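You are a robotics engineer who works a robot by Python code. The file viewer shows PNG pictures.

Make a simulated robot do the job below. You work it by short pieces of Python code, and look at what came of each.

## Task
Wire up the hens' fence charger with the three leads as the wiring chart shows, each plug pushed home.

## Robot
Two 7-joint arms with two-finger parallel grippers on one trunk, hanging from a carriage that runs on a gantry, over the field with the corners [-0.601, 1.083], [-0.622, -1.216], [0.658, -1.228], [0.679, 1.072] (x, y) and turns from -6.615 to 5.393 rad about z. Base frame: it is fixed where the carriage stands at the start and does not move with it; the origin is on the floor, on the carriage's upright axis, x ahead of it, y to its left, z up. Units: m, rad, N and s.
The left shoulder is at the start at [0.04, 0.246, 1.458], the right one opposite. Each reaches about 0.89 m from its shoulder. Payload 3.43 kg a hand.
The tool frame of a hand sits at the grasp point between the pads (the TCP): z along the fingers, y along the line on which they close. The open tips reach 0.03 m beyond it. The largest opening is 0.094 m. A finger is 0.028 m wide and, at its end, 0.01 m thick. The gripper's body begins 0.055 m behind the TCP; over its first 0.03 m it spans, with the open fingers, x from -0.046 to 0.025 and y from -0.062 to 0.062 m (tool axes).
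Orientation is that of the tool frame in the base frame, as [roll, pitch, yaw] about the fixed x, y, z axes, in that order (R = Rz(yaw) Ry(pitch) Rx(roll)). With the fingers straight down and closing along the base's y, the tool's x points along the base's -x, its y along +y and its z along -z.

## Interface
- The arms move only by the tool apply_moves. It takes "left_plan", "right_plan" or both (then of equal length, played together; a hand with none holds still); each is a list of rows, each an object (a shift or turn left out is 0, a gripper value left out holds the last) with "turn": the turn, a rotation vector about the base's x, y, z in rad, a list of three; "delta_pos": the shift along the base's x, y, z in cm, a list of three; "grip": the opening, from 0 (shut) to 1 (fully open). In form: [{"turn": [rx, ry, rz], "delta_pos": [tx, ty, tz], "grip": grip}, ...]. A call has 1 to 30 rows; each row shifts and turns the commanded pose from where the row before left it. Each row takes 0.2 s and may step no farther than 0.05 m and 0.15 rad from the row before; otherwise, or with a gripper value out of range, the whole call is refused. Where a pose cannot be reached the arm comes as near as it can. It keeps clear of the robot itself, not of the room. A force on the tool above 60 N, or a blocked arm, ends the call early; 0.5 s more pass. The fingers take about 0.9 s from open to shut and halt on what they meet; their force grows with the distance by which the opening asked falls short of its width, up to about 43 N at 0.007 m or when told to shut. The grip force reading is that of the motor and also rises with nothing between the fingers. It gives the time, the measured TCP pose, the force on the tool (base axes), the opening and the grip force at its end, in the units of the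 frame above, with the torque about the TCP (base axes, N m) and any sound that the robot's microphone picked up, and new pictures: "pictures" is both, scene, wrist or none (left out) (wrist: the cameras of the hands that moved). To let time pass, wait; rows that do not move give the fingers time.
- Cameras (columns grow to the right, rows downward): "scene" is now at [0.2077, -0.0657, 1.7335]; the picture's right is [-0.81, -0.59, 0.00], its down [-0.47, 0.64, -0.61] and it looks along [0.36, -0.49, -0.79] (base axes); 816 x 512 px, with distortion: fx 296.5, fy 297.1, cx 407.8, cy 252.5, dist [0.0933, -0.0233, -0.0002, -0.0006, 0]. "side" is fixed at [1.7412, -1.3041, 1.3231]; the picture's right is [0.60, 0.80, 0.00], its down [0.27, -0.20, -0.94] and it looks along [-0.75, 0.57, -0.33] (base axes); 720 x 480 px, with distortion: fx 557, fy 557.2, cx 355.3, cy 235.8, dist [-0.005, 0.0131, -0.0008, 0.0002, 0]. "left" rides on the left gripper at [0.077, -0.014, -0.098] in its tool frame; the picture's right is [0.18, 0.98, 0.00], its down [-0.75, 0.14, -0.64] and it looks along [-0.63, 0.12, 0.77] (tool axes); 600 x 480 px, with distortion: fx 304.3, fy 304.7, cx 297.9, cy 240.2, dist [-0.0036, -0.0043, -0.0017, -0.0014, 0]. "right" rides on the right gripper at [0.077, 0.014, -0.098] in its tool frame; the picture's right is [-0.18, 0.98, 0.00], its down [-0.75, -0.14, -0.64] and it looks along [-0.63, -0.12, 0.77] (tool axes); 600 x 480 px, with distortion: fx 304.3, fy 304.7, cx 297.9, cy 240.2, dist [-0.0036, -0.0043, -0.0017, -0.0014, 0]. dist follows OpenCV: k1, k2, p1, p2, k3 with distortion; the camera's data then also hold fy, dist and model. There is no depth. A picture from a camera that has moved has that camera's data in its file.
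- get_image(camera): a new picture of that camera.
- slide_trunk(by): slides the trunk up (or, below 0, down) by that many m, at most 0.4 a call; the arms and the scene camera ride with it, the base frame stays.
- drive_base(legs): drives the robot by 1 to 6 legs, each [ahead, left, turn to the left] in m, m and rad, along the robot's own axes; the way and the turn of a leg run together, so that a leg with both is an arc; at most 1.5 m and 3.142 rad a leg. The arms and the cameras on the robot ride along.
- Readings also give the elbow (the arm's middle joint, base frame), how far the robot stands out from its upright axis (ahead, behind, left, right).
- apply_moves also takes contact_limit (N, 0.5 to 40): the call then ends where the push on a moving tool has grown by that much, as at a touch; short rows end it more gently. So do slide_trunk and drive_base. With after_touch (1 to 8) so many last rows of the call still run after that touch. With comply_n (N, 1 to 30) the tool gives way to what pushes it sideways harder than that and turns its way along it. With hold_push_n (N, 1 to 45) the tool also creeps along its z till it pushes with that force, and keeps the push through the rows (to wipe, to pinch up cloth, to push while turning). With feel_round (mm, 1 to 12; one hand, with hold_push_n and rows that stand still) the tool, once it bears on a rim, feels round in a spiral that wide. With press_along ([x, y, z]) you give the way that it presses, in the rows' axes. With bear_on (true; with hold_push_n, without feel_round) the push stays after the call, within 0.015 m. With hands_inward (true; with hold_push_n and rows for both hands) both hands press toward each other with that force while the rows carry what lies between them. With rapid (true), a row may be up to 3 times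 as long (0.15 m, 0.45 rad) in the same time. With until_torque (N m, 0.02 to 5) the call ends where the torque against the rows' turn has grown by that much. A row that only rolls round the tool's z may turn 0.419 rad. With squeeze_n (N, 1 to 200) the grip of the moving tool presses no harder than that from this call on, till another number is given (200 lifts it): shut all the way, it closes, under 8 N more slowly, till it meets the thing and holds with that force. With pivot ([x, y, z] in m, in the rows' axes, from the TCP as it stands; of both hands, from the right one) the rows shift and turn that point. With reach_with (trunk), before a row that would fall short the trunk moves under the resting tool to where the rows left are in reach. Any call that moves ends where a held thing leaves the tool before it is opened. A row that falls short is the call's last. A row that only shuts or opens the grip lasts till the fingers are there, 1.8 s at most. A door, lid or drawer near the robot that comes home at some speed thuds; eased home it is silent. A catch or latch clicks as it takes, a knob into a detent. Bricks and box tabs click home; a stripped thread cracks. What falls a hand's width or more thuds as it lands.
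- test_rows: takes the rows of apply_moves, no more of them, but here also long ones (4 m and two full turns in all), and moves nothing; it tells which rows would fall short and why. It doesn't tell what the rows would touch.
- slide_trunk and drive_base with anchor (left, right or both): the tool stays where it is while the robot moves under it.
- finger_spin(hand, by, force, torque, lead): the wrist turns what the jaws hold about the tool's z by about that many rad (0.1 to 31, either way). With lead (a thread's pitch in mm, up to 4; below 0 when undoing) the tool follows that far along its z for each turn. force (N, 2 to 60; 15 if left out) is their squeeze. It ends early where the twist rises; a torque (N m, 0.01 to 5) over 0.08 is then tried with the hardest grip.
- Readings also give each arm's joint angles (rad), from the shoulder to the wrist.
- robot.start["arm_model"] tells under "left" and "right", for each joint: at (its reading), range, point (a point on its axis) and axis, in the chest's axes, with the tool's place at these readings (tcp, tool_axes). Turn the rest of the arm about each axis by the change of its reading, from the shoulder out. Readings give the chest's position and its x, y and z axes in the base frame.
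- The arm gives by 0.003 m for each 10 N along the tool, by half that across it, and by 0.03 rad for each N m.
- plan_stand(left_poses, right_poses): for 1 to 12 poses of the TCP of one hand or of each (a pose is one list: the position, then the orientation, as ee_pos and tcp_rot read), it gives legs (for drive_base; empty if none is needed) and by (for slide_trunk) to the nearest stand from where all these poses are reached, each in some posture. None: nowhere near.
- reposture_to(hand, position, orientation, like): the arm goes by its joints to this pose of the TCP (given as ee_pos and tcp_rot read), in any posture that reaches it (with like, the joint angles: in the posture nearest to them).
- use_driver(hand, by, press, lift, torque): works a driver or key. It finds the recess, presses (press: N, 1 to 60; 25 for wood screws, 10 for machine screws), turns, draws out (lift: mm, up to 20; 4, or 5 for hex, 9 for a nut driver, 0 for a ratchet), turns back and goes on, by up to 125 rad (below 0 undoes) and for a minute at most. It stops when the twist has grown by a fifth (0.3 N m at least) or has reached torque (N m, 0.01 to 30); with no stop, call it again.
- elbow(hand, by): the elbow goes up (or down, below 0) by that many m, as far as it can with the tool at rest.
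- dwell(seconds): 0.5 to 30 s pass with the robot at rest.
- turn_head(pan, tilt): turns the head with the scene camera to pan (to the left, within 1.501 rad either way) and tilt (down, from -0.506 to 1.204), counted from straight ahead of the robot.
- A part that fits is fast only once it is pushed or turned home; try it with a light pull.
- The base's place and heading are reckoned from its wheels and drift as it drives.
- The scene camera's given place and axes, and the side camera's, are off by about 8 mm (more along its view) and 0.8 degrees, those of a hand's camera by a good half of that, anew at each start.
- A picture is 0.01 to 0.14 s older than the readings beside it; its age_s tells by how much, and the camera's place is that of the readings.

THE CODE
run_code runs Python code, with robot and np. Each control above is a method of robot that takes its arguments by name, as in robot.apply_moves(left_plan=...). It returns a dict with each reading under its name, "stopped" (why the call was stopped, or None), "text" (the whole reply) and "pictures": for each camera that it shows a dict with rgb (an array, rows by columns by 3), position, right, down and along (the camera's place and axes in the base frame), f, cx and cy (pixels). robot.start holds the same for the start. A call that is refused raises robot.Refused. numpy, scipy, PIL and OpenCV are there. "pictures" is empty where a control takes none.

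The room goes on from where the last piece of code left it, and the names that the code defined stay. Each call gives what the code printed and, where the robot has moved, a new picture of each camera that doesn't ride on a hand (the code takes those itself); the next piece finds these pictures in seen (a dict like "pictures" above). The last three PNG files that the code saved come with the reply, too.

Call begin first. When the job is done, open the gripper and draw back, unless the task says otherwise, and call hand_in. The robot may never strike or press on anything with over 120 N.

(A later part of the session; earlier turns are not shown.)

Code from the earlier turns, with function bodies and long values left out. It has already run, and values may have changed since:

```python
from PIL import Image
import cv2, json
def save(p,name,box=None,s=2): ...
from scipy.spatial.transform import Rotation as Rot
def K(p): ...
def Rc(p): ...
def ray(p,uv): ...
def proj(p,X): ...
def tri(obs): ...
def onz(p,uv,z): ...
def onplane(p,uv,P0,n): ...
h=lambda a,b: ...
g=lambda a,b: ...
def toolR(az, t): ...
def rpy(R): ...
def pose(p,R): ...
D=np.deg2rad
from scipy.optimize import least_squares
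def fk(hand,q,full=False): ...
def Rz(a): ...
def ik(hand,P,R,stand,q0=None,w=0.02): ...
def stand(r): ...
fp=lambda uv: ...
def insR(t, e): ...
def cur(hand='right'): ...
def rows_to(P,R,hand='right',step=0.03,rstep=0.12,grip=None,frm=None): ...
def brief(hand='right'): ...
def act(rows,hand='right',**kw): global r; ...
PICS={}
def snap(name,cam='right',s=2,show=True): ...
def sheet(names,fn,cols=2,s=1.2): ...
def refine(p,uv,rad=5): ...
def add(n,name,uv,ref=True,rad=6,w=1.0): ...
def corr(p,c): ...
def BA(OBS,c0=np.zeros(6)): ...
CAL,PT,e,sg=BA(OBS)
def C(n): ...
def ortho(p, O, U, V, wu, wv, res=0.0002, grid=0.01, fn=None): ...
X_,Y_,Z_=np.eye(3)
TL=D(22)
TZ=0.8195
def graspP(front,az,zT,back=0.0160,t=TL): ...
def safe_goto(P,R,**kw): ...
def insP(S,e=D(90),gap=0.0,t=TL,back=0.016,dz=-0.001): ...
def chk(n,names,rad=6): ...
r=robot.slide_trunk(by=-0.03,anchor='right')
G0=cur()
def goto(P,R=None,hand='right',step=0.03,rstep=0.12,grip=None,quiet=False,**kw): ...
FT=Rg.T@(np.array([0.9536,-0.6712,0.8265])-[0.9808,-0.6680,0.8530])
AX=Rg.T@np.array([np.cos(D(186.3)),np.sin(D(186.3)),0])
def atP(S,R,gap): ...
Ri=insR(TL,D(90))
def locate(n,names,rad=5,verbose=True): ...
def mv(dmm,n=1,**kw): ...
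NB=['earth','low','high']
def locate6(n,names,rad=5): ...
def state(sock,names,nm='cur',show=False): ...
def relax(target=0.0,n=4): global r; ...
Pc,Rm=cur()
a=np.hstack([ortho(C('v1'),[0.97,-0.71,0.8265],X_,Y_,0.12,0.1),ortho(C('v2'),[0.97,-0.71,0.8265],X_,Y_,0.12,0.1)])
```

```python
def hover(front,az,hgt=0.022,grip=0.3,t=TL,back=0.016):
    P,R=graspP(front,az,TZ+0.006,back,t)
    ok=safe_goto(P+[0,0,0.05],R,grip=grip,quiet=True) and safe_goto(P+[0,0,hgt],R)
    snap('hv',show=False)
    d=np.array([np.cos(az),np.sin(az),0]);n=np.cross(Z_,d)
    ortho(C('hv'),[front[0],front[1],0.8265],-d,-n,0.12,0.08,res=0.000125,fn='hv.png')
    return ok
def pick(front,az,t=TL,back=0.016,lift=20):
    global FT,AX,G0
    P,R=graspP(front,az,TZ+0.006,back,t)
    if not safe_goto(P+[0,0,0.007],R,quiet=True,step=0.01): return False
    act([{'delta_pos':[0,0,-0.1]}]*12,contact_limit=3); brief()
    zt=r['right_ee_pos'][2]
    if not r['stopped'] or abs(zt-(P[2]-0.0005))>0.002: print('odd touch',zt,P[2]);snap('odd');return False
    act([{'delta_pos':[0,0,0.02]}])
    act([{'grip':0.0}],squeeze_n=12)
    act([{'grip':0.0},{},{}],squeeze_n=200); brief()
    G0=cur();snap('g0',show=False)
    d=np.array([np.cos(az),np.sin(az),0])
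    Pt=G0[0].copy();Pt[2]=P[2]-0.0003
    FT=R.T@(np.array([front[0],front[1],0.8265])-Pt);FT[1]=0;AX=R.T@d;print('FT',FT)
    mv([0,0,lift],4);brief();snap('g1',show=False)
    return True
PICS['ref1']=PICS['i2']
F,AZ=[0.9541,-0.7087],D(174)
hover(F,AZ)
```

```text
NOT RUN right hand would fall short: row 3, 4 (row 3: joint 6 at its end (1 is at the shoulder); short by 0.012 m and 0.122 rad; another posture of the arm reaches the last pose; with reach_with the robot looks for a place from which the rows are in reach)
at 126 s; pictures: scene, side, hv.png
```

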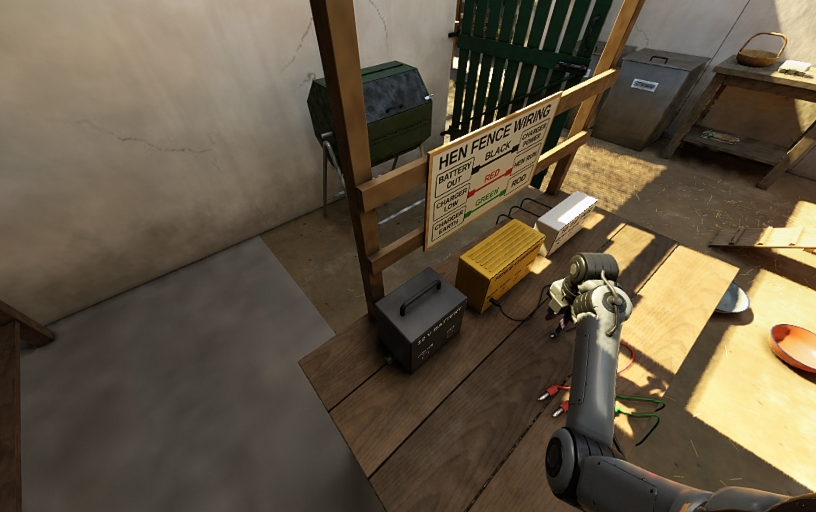

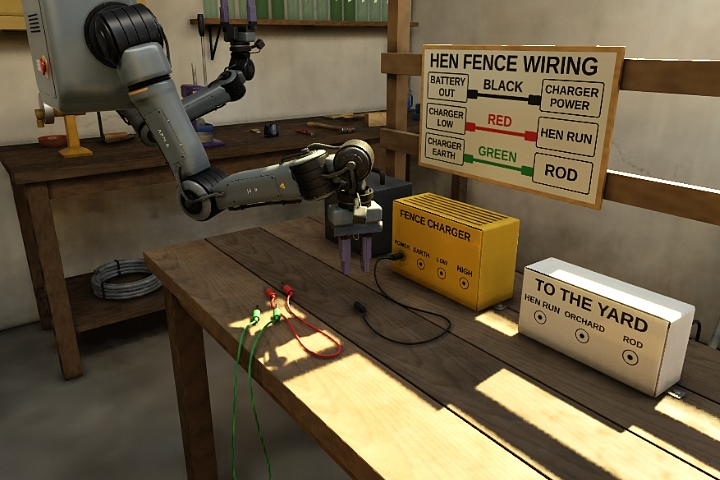

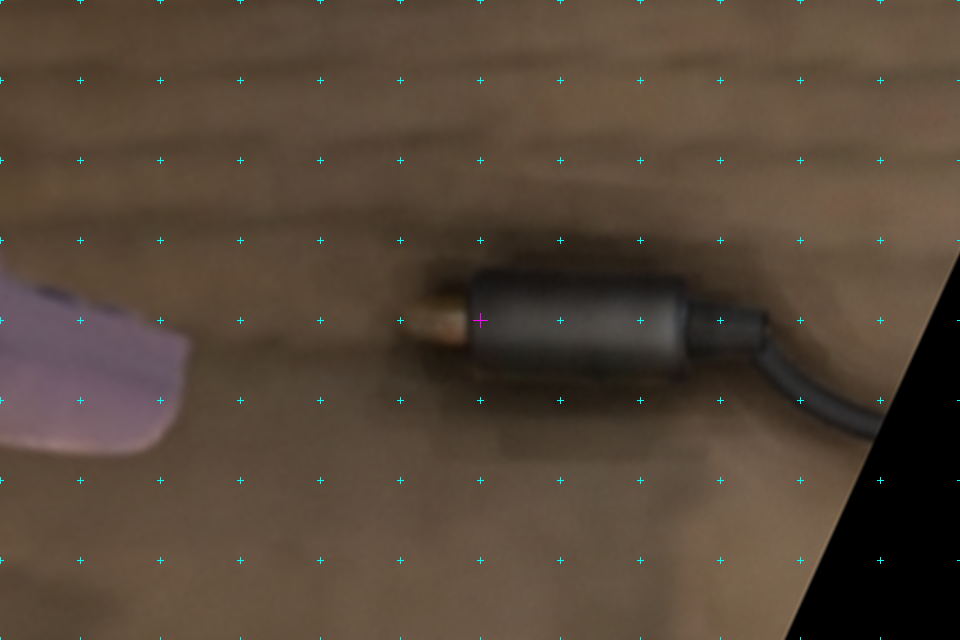

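```python
def scan(targets,czs,ys=None,x=None,hd=None,q0=None):
    st=stand(r)
    for y in (ys or [st[1]]):
      for cz in czs:
        out=[]
        for P,R in targets:
            q,ep,er,pts=ik('right',P,R,(x or st[0],y,hd or st[2],cz),q0 or [0.4,0.4,1.2,1.0,-0.5,-1.7,-1.8])
            out.append('%s %.3f %.2f ez%.2f'%(np.round(q,2),ep,er,pts[3][2]))
        print(round(y,3),cz,' | '.join(out))
P,R=graspP(F,AZ,TZ+0.006)
scan([(P,R),(P+[0,0,0.03],R)],[1.33,1.36,1.39,1.42])
```

```text
-0.999 1.33 [ 0.44  0.43  1.39  1.01 -0.66 -1.96 -2.14] 0.000 0.00 ez1.06 | [ 0.36  0.39  1.16  1.17 -0.01 -2.   -2.63] 0.004 0.02 ez1.05
-0.999 1.36 [ 0.41  0.5   1.4   0.81 -0.86 -1.84 -1.95] 0.000 0.00 ez1.10 | [ 0.44  0.43  1.39  1.01 -0.66 -1.96 -2.14] 0.000 0.00 ez1.09
-0.999 1.39 [ 0.35  0.64  1.28  0.54 -0.98 -1.62 -1.79] 0.000 0.00 ez1.15 | [ 0.41  0.5   1.4   0.81 -0.86 -1.84 -1.95] 0.000 0.00 ez1.13
-0.999 1.42 [ 0.34  0.65  1.19  0.45 -0.75 -1.5  -2.  ] 0.000 0.00 ez1.19 | [ 0.35  0.64  1.28  0.54 -0.98 -1.62 -1.79] 0.000 0.00 ez1.18
at 126 s; pictures: none, as the robot has not moved
```

```python
r=robot.slide_trunk(by=0.04); 
def hover(front,az,hgt=0.022,grip=0.3,t=TL,back=0.016,h1=0.035):
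    P,R=graspP(front,az,TZ+0.006,back,t)
    ok=safe_goto(P+[0,0,h1],R,grip=grip,quiet=True) and safe_goto(P+[0,0,hgt],R)
    snap('hv',show=False)
    d=np.array([np.cos(az),np.sin(az),0]);n=np.cross(Z_,d)
    ortho(C('hv'),[front[0],front[1],0.8265],-d,-n,0.12,0.08,res=0.000125,fn='hv.png')
    return ok
if hover(F,AZ):
    pick(F,AZ)
    def cmp(a,b,fn='cmp.png',gain=1.8):
        ims=[cv2.resize(np.clip(255*(PICS[n]['rgb'][140:250,240:340]/255.)**(1/gain),0,255).astype('u1'),None,fx=6,fy=6,interpolation=cv2.INTER_CUBIC) for n in (a,b)]
        Image.fromarray(np.hstack(ims)).save(fn)
    cmp('ref1','g1')
```

```text
t 128.8 P [0.9816, -0.7113, 0.8756] rot [-3.138, 0.382, -0.099] F [-0.4, -0.5, -0.5] w 0.0286 gf 0.0 q [0.387, 0.41, 1.297, 1.018, -0.389, -1.894, -2.354] elb [0.7198, -0.8484, 1.0927] cz 1.3687 ["right joints allow a turn about the tool's z of: [2.269, -1.571]"]
   err 0.0006 0.006
t 132.3 P [0.9817, -0.7121, 0.8522] rot [3.141, 0.382, -0.109] F [0.3, -0.3, 1.1] w 0.0286 gf 0.1 q [0.368, 0.426, 1.29, 0.942, -0.386, -1.822, -2.349] elb [0.7252, -0.8498, 1.0965] cz 1.3686 ["right joints allow a turn about the tool's z of: [2.443, -1.571]", "stopped in row 11 (right hand): the force on the tool changed by as much as was asked; the commanded pose now lies on the row's line, as far along as the tool got"]
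t 134.9 P [0.9818, -0.7123, 0.8522] rot [3.141, 0.381, -0.109] F [0.1, -0.6, 0.9] w 0.012 gf 40.7 q [0.368, 0.426, 1.29, 0.942, -0.386, -1.824, -2.349] elb [0.7252, -0.8498, 1.0965] cz 1.3687 ["right joints allow a turn about the tool's z of: [2.443, -1.571]"]
FT [-0.016  0.     0.035]
t 136.0 P [0.9818, -0.7118, 0.8731] rot [3.141, 0.381, -0.109] F [0.4, -0.6, -0.7] w 0.012 gf 40.9 q [0.384, 0.41, 1.302, 1.014, -0.396, -1.888, -2.344] elb [0.7189, -0.8442, 1.0942] cz 1.3687 ["right joints allow a turn about the tool's z of: [2.269, -1.571]"]
at 136 s; pictures: scene, side, hv.png, cmp.png
```

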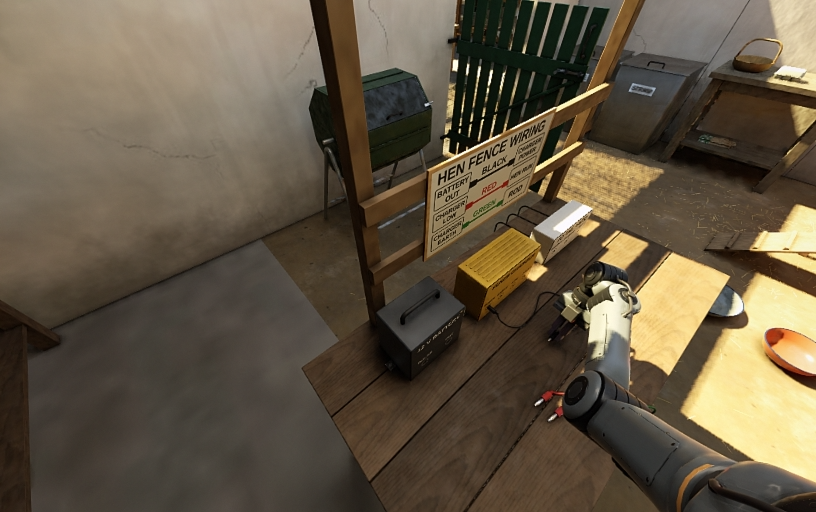

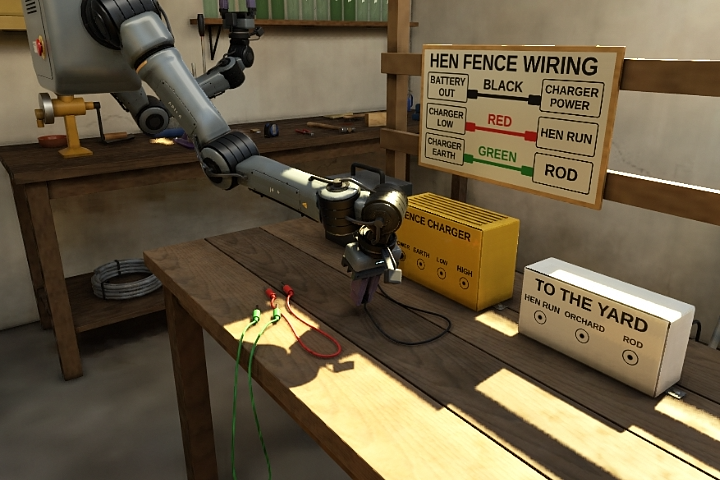

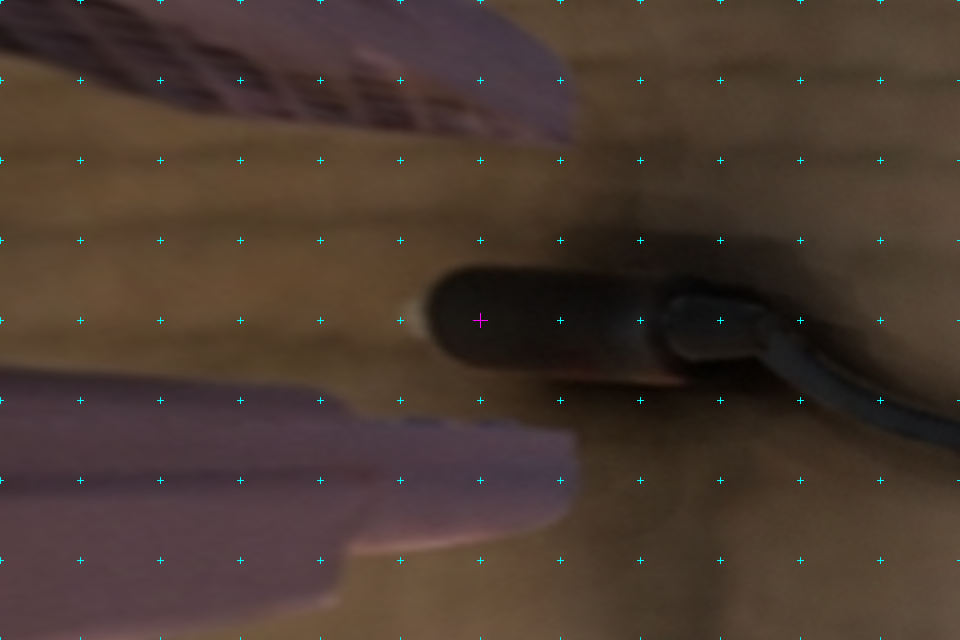

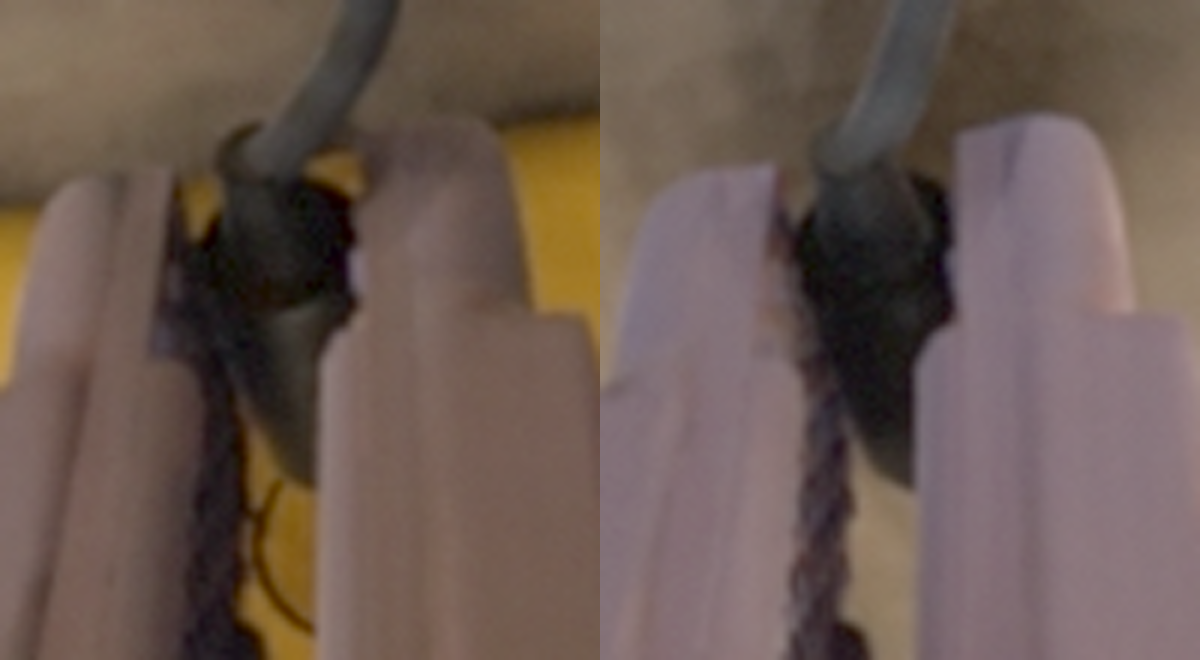

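```python
ok=safe_goto([0.88,-0.68,0.90],toolR(D(130),TL),step=0.015)
if ok: ok=safe_goto(atP(PT['out'],Ri,0.035)+[0.05,0,0.005],Ri,step=0.015)
e=state('out',['out','solar','earth'],'o1',show=True)
print(robot.test_rows(right_plan=rows_to(atP(PT['out'],Ri,0.0),Ri))['text'])
```

```text
t 138.2 P [0.8802, -0.6802, 0.9] rot [3.14, 0.394, -0.875] F [0.3, -1.3, 0.6] w 0.012 gf 40.9 q [0.398, -0.033, 1.335, 1.634, -0.134, -1.873, -1.862] elb [0.5768, -0.8238, 1.0588] cz 1.3687 ["right joints allow a turn about the tool's z of: [1.396, -1.745]"]
   err 0.0003 0.01
t 141.3 P [0.7673, -0.5948, 0.9025] rot [-3.138, 0.375, -1.567] F [-0.1, 0.4, -0.3] w 0.012 gf 40.3 q [0.173, -0.223, 0.693, 1.829, 0.777, -1.518, -1.517] elb [0.5047, -0.8803, 1.0428] cz 1.3685 ["right joints allow a turn about the tool's z of: [5.236, 0.0]"]
   err 0.0019 0.01
front-socket mm [ 48.1 -31.9   5.1] F [-0.1, 0.4, -0.3] T [0.01, 0.0, -0.01] w 0.012 P [0.7673, -0.5948, 0.9025] shift [ 1.8 -2.3  0.9 -0.4  8.5  8.1] ['out', 'solar', 'earth'] maxres 0.99 []
right hand would fall short: row 1, 2, 3 (row 1: the arm would meet the robot's body; short by 0.017 m and 0.0 rad; another posture of the arm reaches the last pose; with reach_with the robot looks for a place from which the rows are in reach)
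at 141 s; pictures: scene, side, o1.png
```

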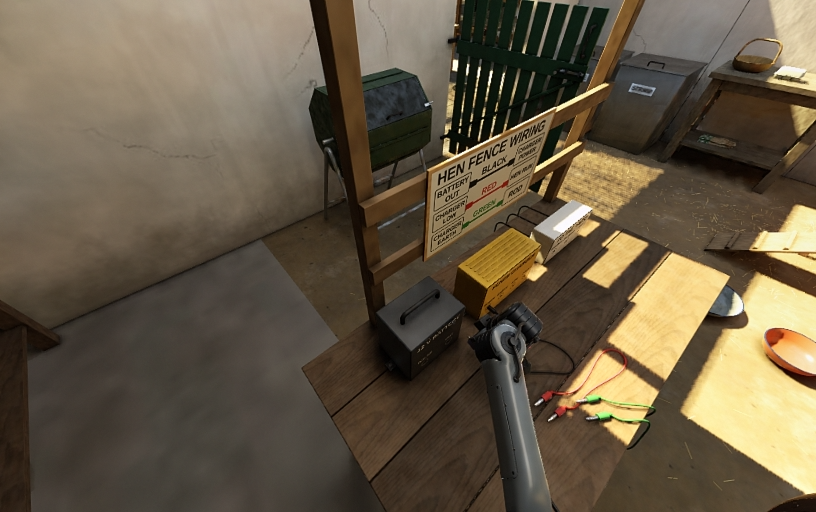

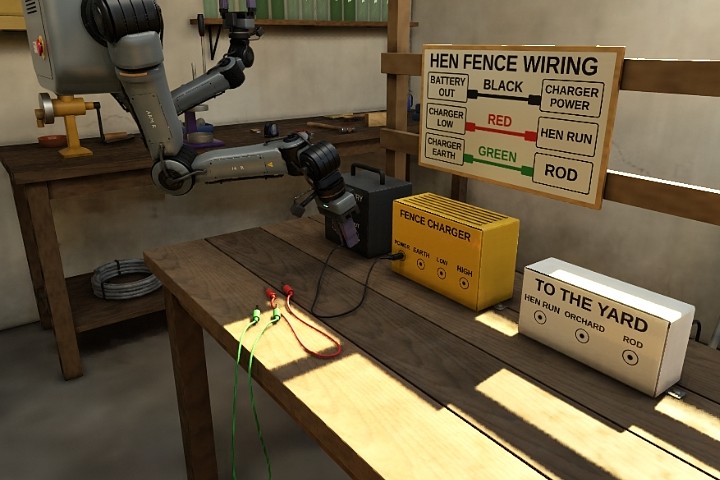

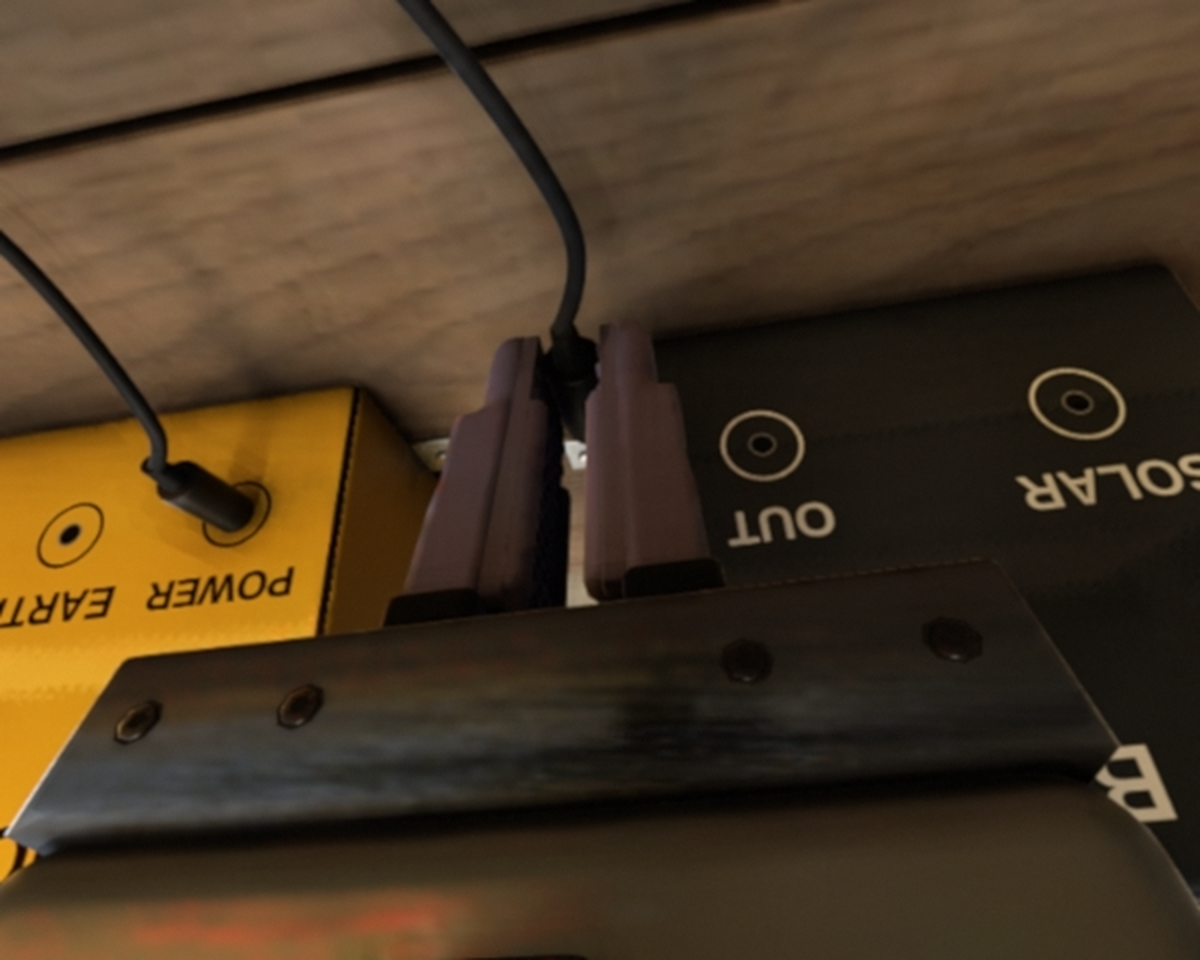

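```python
from scipy.ndimage import map_coordinates, gaussian_filter
from scipy.optimize import minimize
def ringfit(p,S,sign,rad=None,search=0.005):
    g=p['rgb'].astype(float).sum(2)*sign
    th=np.linspace(0,2*np.pi,72,endpoint=False);U=np.c_[np.cos(th),0*th,np.sin(th)]
    def score(x):
        c=np.array(S)+[x[0],0,x[1]];rr=x[2] if rad is None else rad
        uv=proj(p,np.vstack([c+U*(rr+k) for k in(0,-0.0017,0.0017)]))
        v=map_coordinates(g,[uv[:,1],uv[:,0]],order=1,mode='nearest').reshape(3,-1)
        return -np.mean(v[0]-np.maximum(v[1],v[2])*0.5-0.25*(v[1]+v[2]))
    r0=rad or 0.0122
    gr=[(score([a,b,r0]),a,b) for a in np.arange(-search,search+1e-6,0.001) for b in np.arange(-search,search+1e-6,0.001)]
    _,a,b=min(gr);x0=np.array([a,b,r0])
    s=minimize(score,x0,method='Nelder-Mead',options=dict(initial_simplex=np.vstack([x0,x0+np.eye(3)*0.0004]),xatol=1e-5,fatol=1e-2))
    c=np.array(S)+[s.x[0],0,s.x[1]]
    return proj(p,c)[0],s.x,-s.fun
for n,k in (('o1','out'),('o1','solar'),('o1','earth'),('k6','out'),('k5','solar'),('d1','out'),('d1','low'),('k0','earth'),('k0','power'),('k1','hen')):
    uv,x,sc_=ringfit(C(n),PT[k],1 if k in('out','solar') else -1);print(n,k,np.round(uv,1),x,round(sc_),np.round(refine(PICS[n],uv,4),1))
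r=robot.drive_base(legs=[[0,0.10,0]],anchor='right'); brief(); print(r['robot x, y, heading'])
print(robot.test_rows(right_plan=rows_to(atP(PT['out'],Ri,-0.004),Ri))['text'])
```

```text
o1 out [380.4 221.9] [ 0.0007 -0.001   0.0117] 254 [380.5 221.8]
o1 solar [537.7 200.9] [-0.0012  0.0002  0.0116] 299 [538.9 201.4]
o1 earth [ 34.8 266.9] [ 0.0016 -0.0009  0.0117] 157 [ 34.6 266.8]
k6 out [347.4 223.1] [ 0.0002 -0.0004  0.0116] 273 [347.6 223. ]
k5 solar [515.2  97.9] [ 0.0007 -0.      0.0114] 247 [515.5  97.7]
d1 out [514.7 215.2] [-0.0018 -0.0015  0.0115] 177 [515.2 215.1]
d1 low [160.2 220.9] [-0.0011 -0.0011  0.0116] 149 [160.1 220.7]
k0 earth [274.2 224. ] [0.0001 0.0001 0.0115] 132 [274.2 223.9]
k0 power [361.3 211.6] [0.0004 0.0004 0.0114] 138 [361.5 211.5]
k1 hen [ 50.8 101.4] [-0.0004 -0.      0.0114] 134 [ 50.5 101.4]
t 144.1 P [0.7674, -0.593, 0.9034] rot [-3.138, 0.376, -1.574] F [0.8, -0.4, -0.5] w 0.012 gf 40.1 q [0.344, -0.072, 0.934, 1.627, 0.642, -1.546, -1.592] elb [0.4586, -0.8282, 1.0562] cz 1.3661 []
[0.2077, -0.9978, 1.556]
every row is in reach
at 144 s; pictures: scene, side
```

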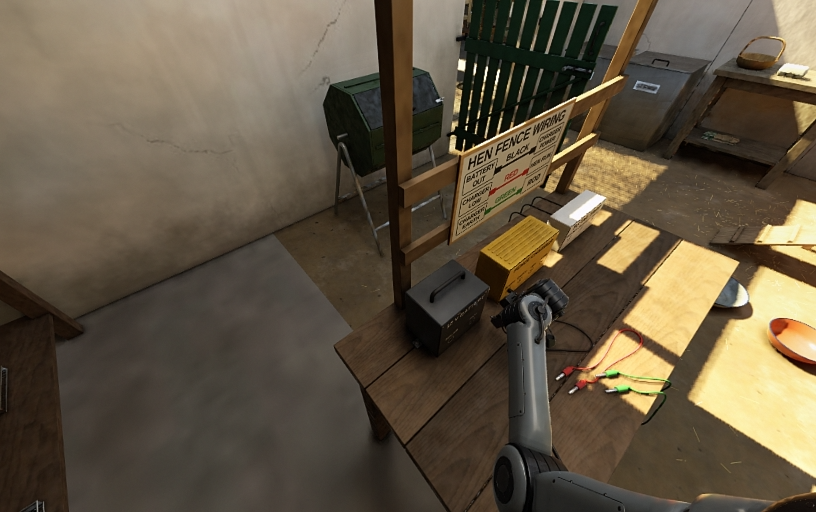

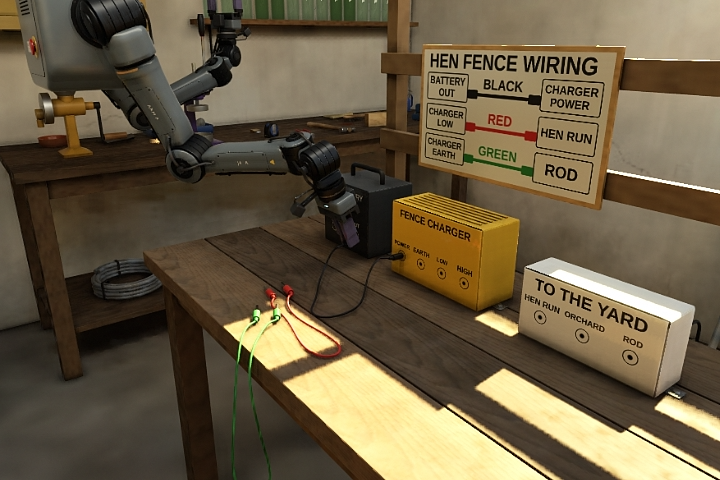

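```python
SH=np.zeros(3)
def locate6(n,names,rad=5):
    p=C(n);ob=[]
    for k in names:
        uv=proj(p,PT[k]+SH)[0]
        if 12<uv[0]<588 and 12<uv[1]<468:
            u,x,s_=ringfit(p,PT[k]+SH,1 if k in('out','solar') else -1,rad=0.0115,search=0.006)
            if s_>45: ob.append((k,u))
    Pc=p['tcp'][0]
    T=lambda x,X:Pc+Rot.from_rotvec(x[3:]).apply(X+SH-Pc)+x[:3]
    f=lambda x:np.r_[np.ravel([proj(p,T(x,PT[k]))[0]-u for k,u in ob])/0.3,x[:3]/0.002,x[3:]/0.004]
    s=least_squares(f,np.zeros(6),x_scale=0.001)
    return (lambda X:T(s.x,X)),s.x,[k for k,u in ob],s.fun[:-6]*0.3
BIAS=np.array([0.0012,0,0.0016])
e=state('out',['out','solar','earth'])
Pc,Rm=cur();S=Pc+Rm@FT-e
goto(atP(S+BIAS,Ri,0.016)+[0.045,0,0],Ri,step=0.01,quiet=True)
e=state('out',['out','solar','earth'])
Pc,Rm=cur();S=Pc+Rm@FT-e
goto(atP(S+BIAS,Ri,0.016),Ri,step=0.01,quiet=True)
e=state('out',['solar','earth'],show=True)
```

```text
front-socket mm [ 50.3 -31.1   6.2] F [0.8, -0.4, -0.5] T [0.0, 0.01, 0.01] w 0.012 P [0.7674, -0.593, 0.9034] shift [-0.3 -1.4  0.7 -0.2  5.9  5.3] ['out', 'solar', 'earth'] maxres 0.81 []
front-socket mm [ 46.7 -17.    1.7] F [0.4, 0.7, 0.6] T [0.0, 0.02, 0.0] w 0.012 P [0.7649, -0.5792, 0.8986] shift [ 0.2 -1.7  0.7 -0.1  8.4 -3.6] ['out', 'solar'] maxres 0.31 []
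front-socket mm [ -0.6 -18.3   1. ] F [0.2, 0.5, -0.6] T [-0.01, 0.01, -0.02] w 0.012 P [0.717, -0.5786, 0.8977] shift [-0.6  0.2  0.8  0.2  0.4  0.1] ['solar'] maxres 0.01 []
at 147 s; pictures: scene, side, cur.png
```

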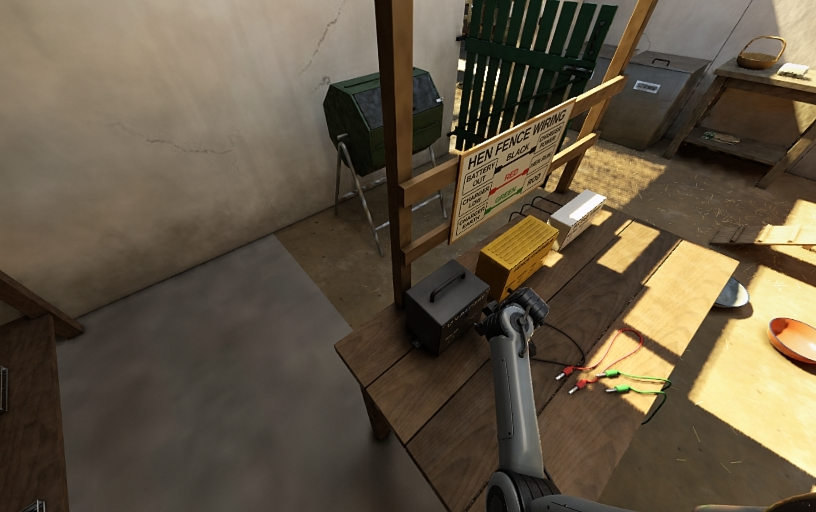

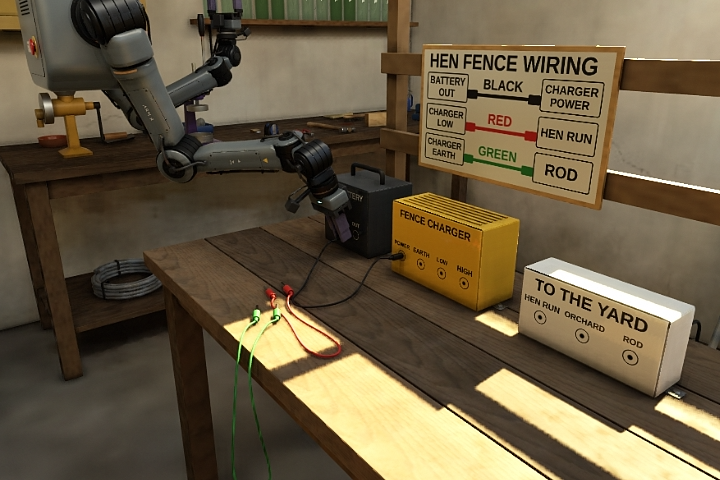

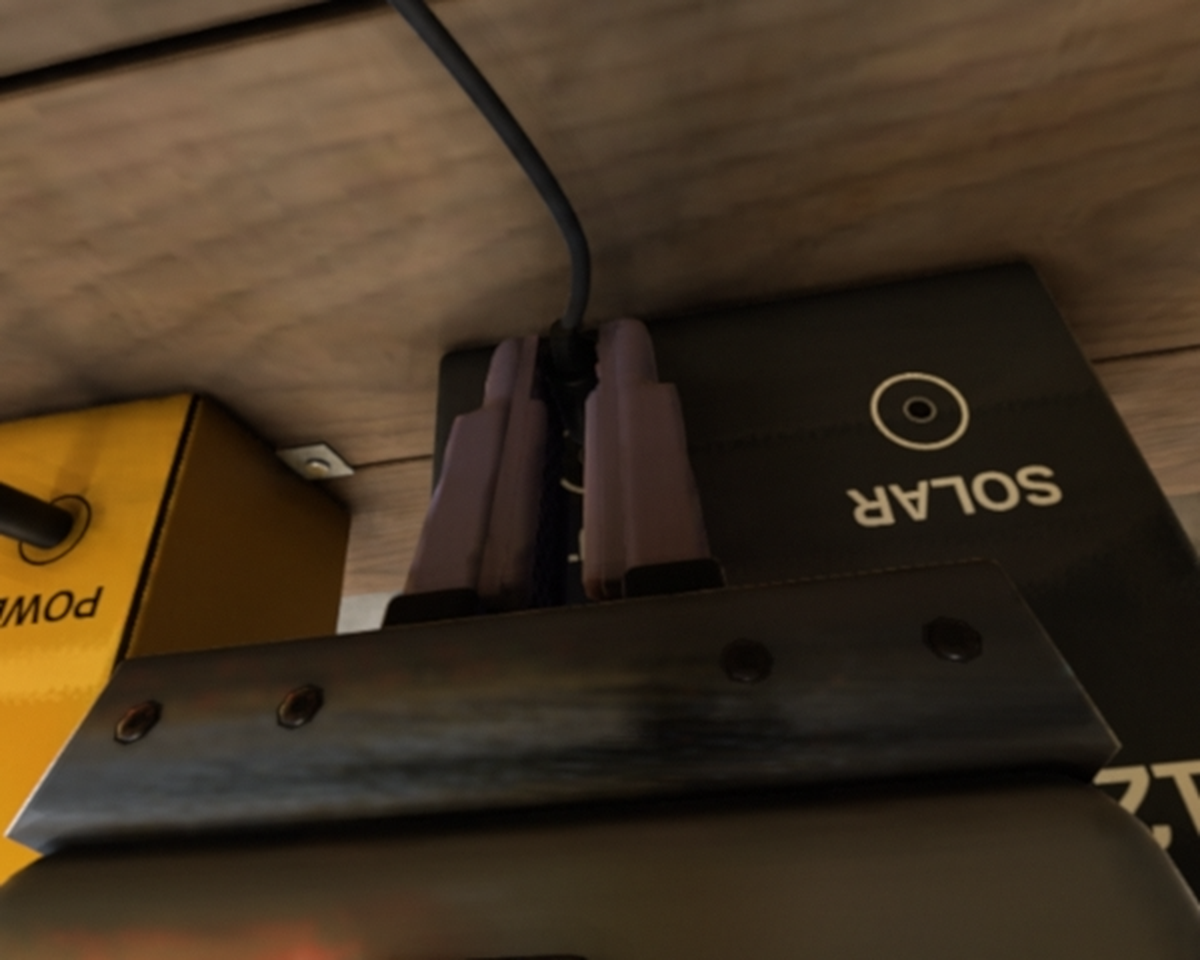

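```python
NB=['solar','power']
mv([1.2,3,0.5],2); e=state('out',NB)
mv([0,15,0],18,contact_limit=5); e=state('out',NB)
```

```text
front-socket mm [  1.2 -13.2   0.8] F [0.0, -1.2, -0.9] T [0.0, -0.01, 0.01] w 0.012 P [0.719, -0.5734, 0.8974] shift [-0.6  0.3  0.7  0.2  2.1 -1. ] ['solar', 'power'] maxres 0.03 []
front-socket mm [ 2.  -4.6  0.5] F [0.3, 0.4, 0.1] T [-0.01, -0.01, -0.01] w 0.012 P [0.7195, -0.5644, 0.8979] shift [-0.7  0.4  1.2  0.2  0.5 -0.1] ['solar'] maxres 0.01 ["stopped in row 17 (right hand): the force on the tool changed by as much as was asked; the commanded pose now lies on the row's line, as far along as "]
at 151 s; pictures: scene, side
```

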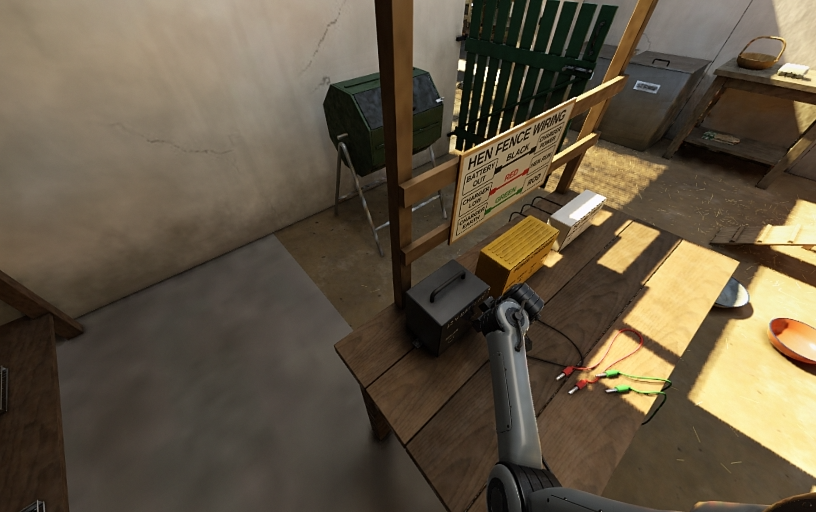

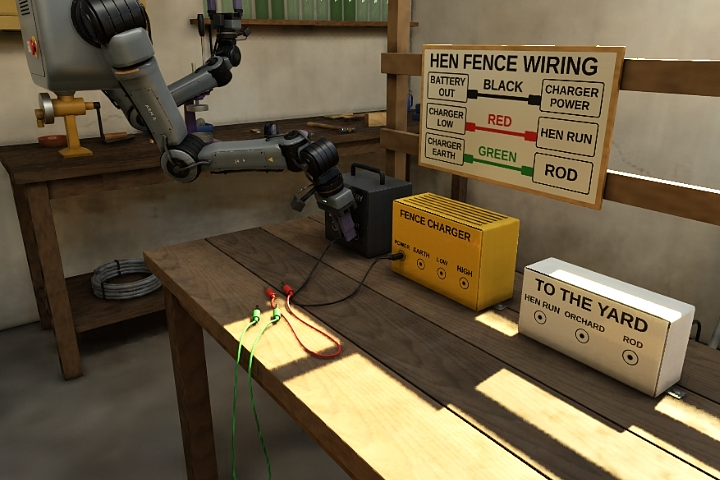

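```python
mv([0,9,0],14,contact_limit=15); e=state('out',NB)
mv([0,1.5,0],3,contact_limit=8); e=state('out',NB,show=True)
```

```text
front-socket mm [ 2.7 -3.4 -0.1] F [-1.6, -12.9, 2.8] T [-0.23, 0.03, 0.06] w 0.012 P [0.7196, -0.5631, 0.8978] shift [-1.4  0.2  1.4  0.2  0.7  0.1] ['solar'] maxres 0.02 []
front-socket mm [ 3.6 -0.1 -0.9] F [-1.7, -9.4, 0.5] T [-0.21, -0.01, 0.09] w 0.012 P [0.7199, -0.5605, 0.8965] shift [-2.1 -0.5  1.   0.1  0.6  0.4] ['solar'] maxres 0.02 ['heard: snap']
at 155 s; pictures: scene, side, cur.png
```

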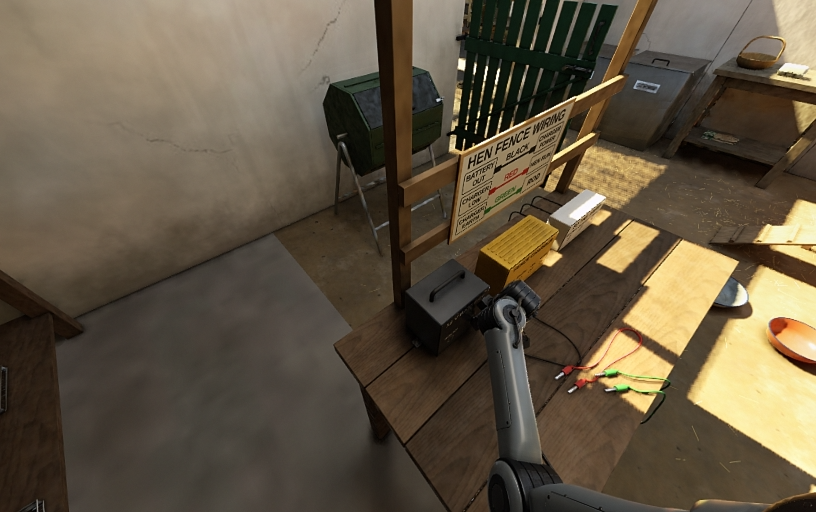

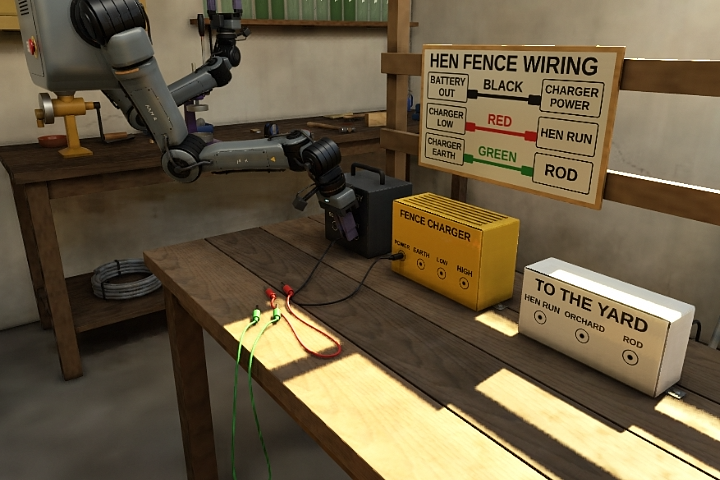

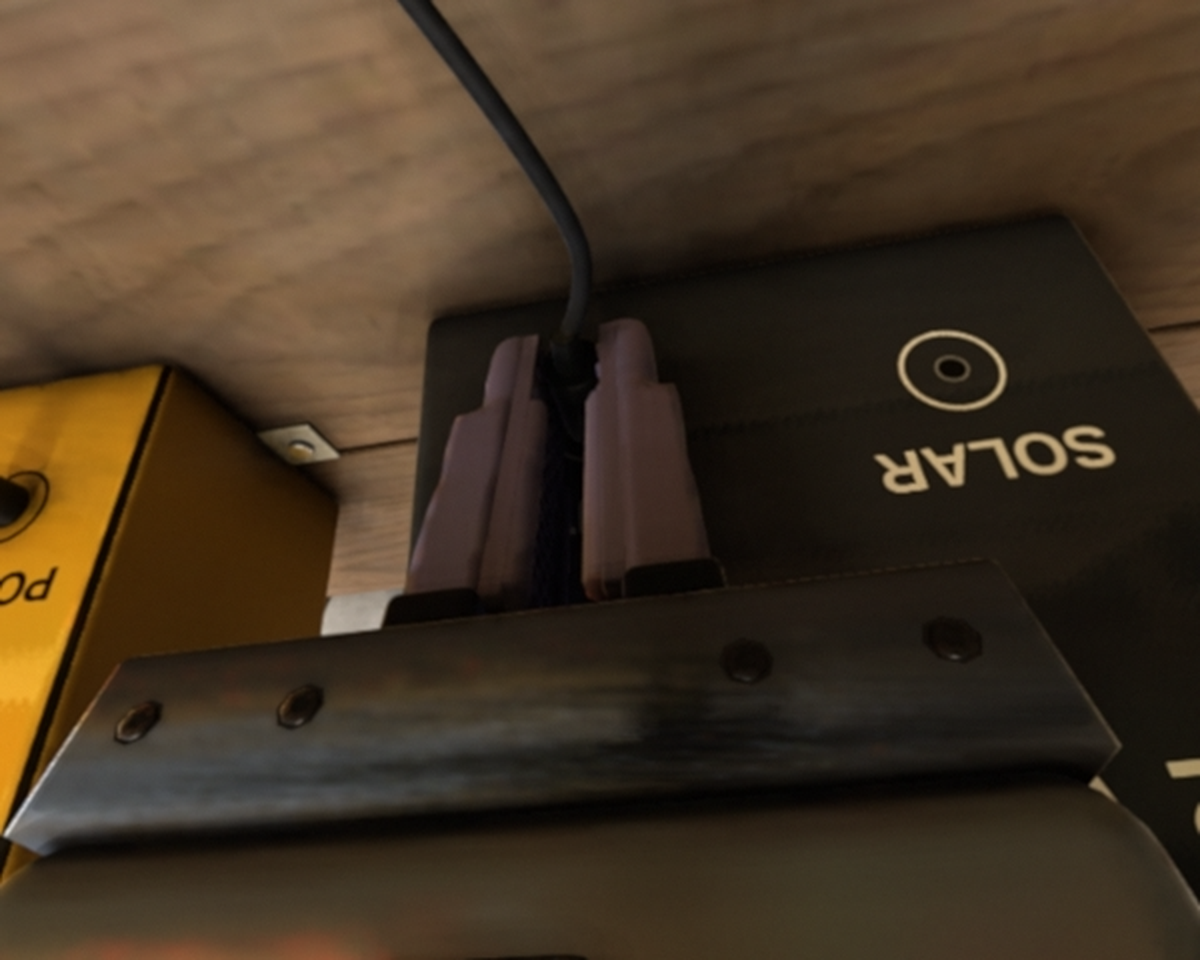

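```python
mv([0,2,0],4,contact_limit=10); e=state('out',NB)
def letgo(up=0.03,grip=0.3):
    act([{},{},{}]);F=np.array(r['right_force'])
    mv(np.clip(F*[0.1,0.2,0.1],-4,4),3);act([{},{}]);print('eased',r['right_force'])
    act([{'grip':grip}]);Pc,Rm=cur()
    goto(Pc-up*Rm[:,2]+[0,-0.005,0],Rm,step=0.008)
letgo()
safe_goto([0.78,-0.625,0.935],toolR(D(90),D(25)))
snap('d2')
```

```text
front-socket mm [ 1.1 -1.2  1. ] F [-1.6, -13.0, 2.8] T [-0.23, 0.01, 0.01] w 0.012 P [0.7193, -0.5605, 0.8984] shift [-0.   0.6  0.9  0.2  0.3 -0.2] ['solar'] maxres 0.01 []
eased [-0.1, -7.6, -1.8]
t 161.5 P [0.7189, -0.5714, 0.9254] rot [3.137, 0.379, -1.568] F [-0.6, 0.2, 0.1] w 0.0281 gf 0.1 q [0.26, -0.094, 0.738, 1.735, 0.696, -1.595, -1.454] elb [0.4486, -0.8513, 1.044] cz 1.3687 ["right joints allow a turn about the tool's z of: [5.061, -3.142]"]
   err 0.005 0.012
t 162.6 P [0.7801, -0.6273, 0.935] rot [-3.139, 0.434, -1.566] F [0.1, 0.2, 0.5] w 0.0281 gf 0.0 q [0.328, -0.082, 1.018, 1.766, 0.599, -1.66, -1.635] elb [0.4554, -0.8345, 1.0504] cz 1.3687 ["right joints allow a turn about the tool's z of: [5.236, -2.793]"]
   err 0.0023 0.005
at 163 s; pictures: scene, side, d2.png
```

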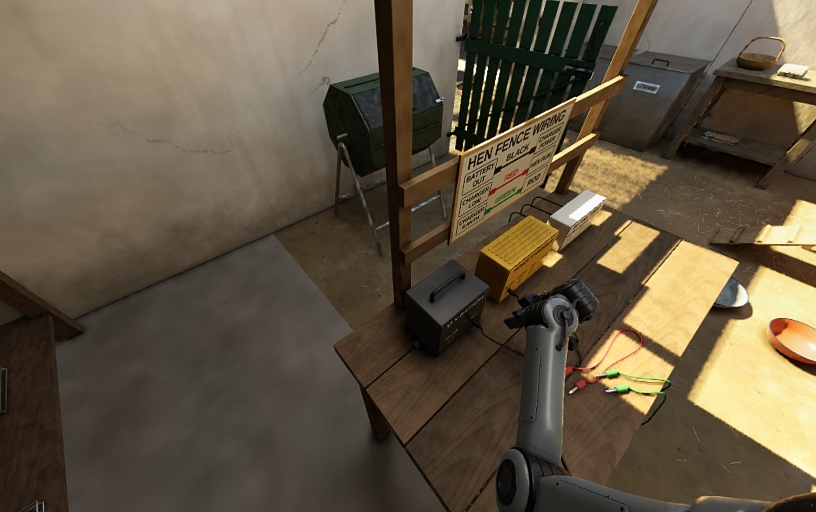

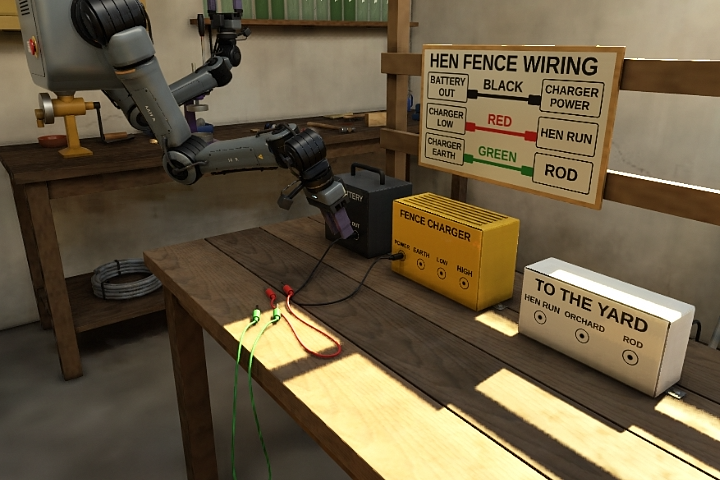

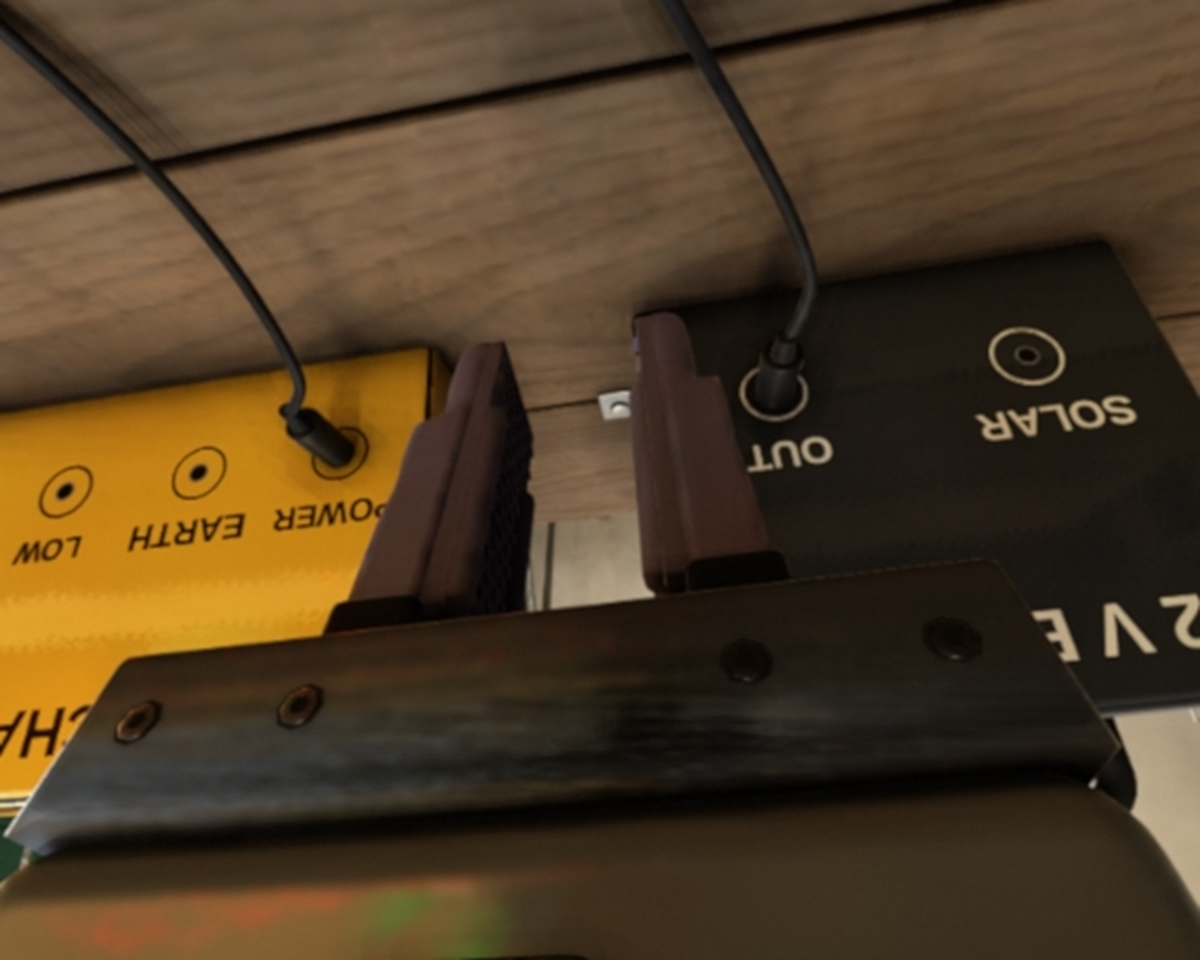

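```python
safe_goto([0.82,-0.75,0.94],toolR(D(115),D(0)),grip=1.0,quiet=True); snap('v1')
safe_goto([0.80,-0.79,0.93],toolR(D(170),D(0)),quiet=True); snap('v2')
a=np.hstack([ortho(C('v1'),[0.81,-0.79,0.8265],X_,Y_,0.12,0.12),ortho(C('v2'),[0.81,-0.79,0.8265],X_,Y_,0.12,0.12)]);Image.fromarray(a).save('a.png')
```

```text
at 166 s; pictures: scene, side, v1.png, v2.png, a.png
```

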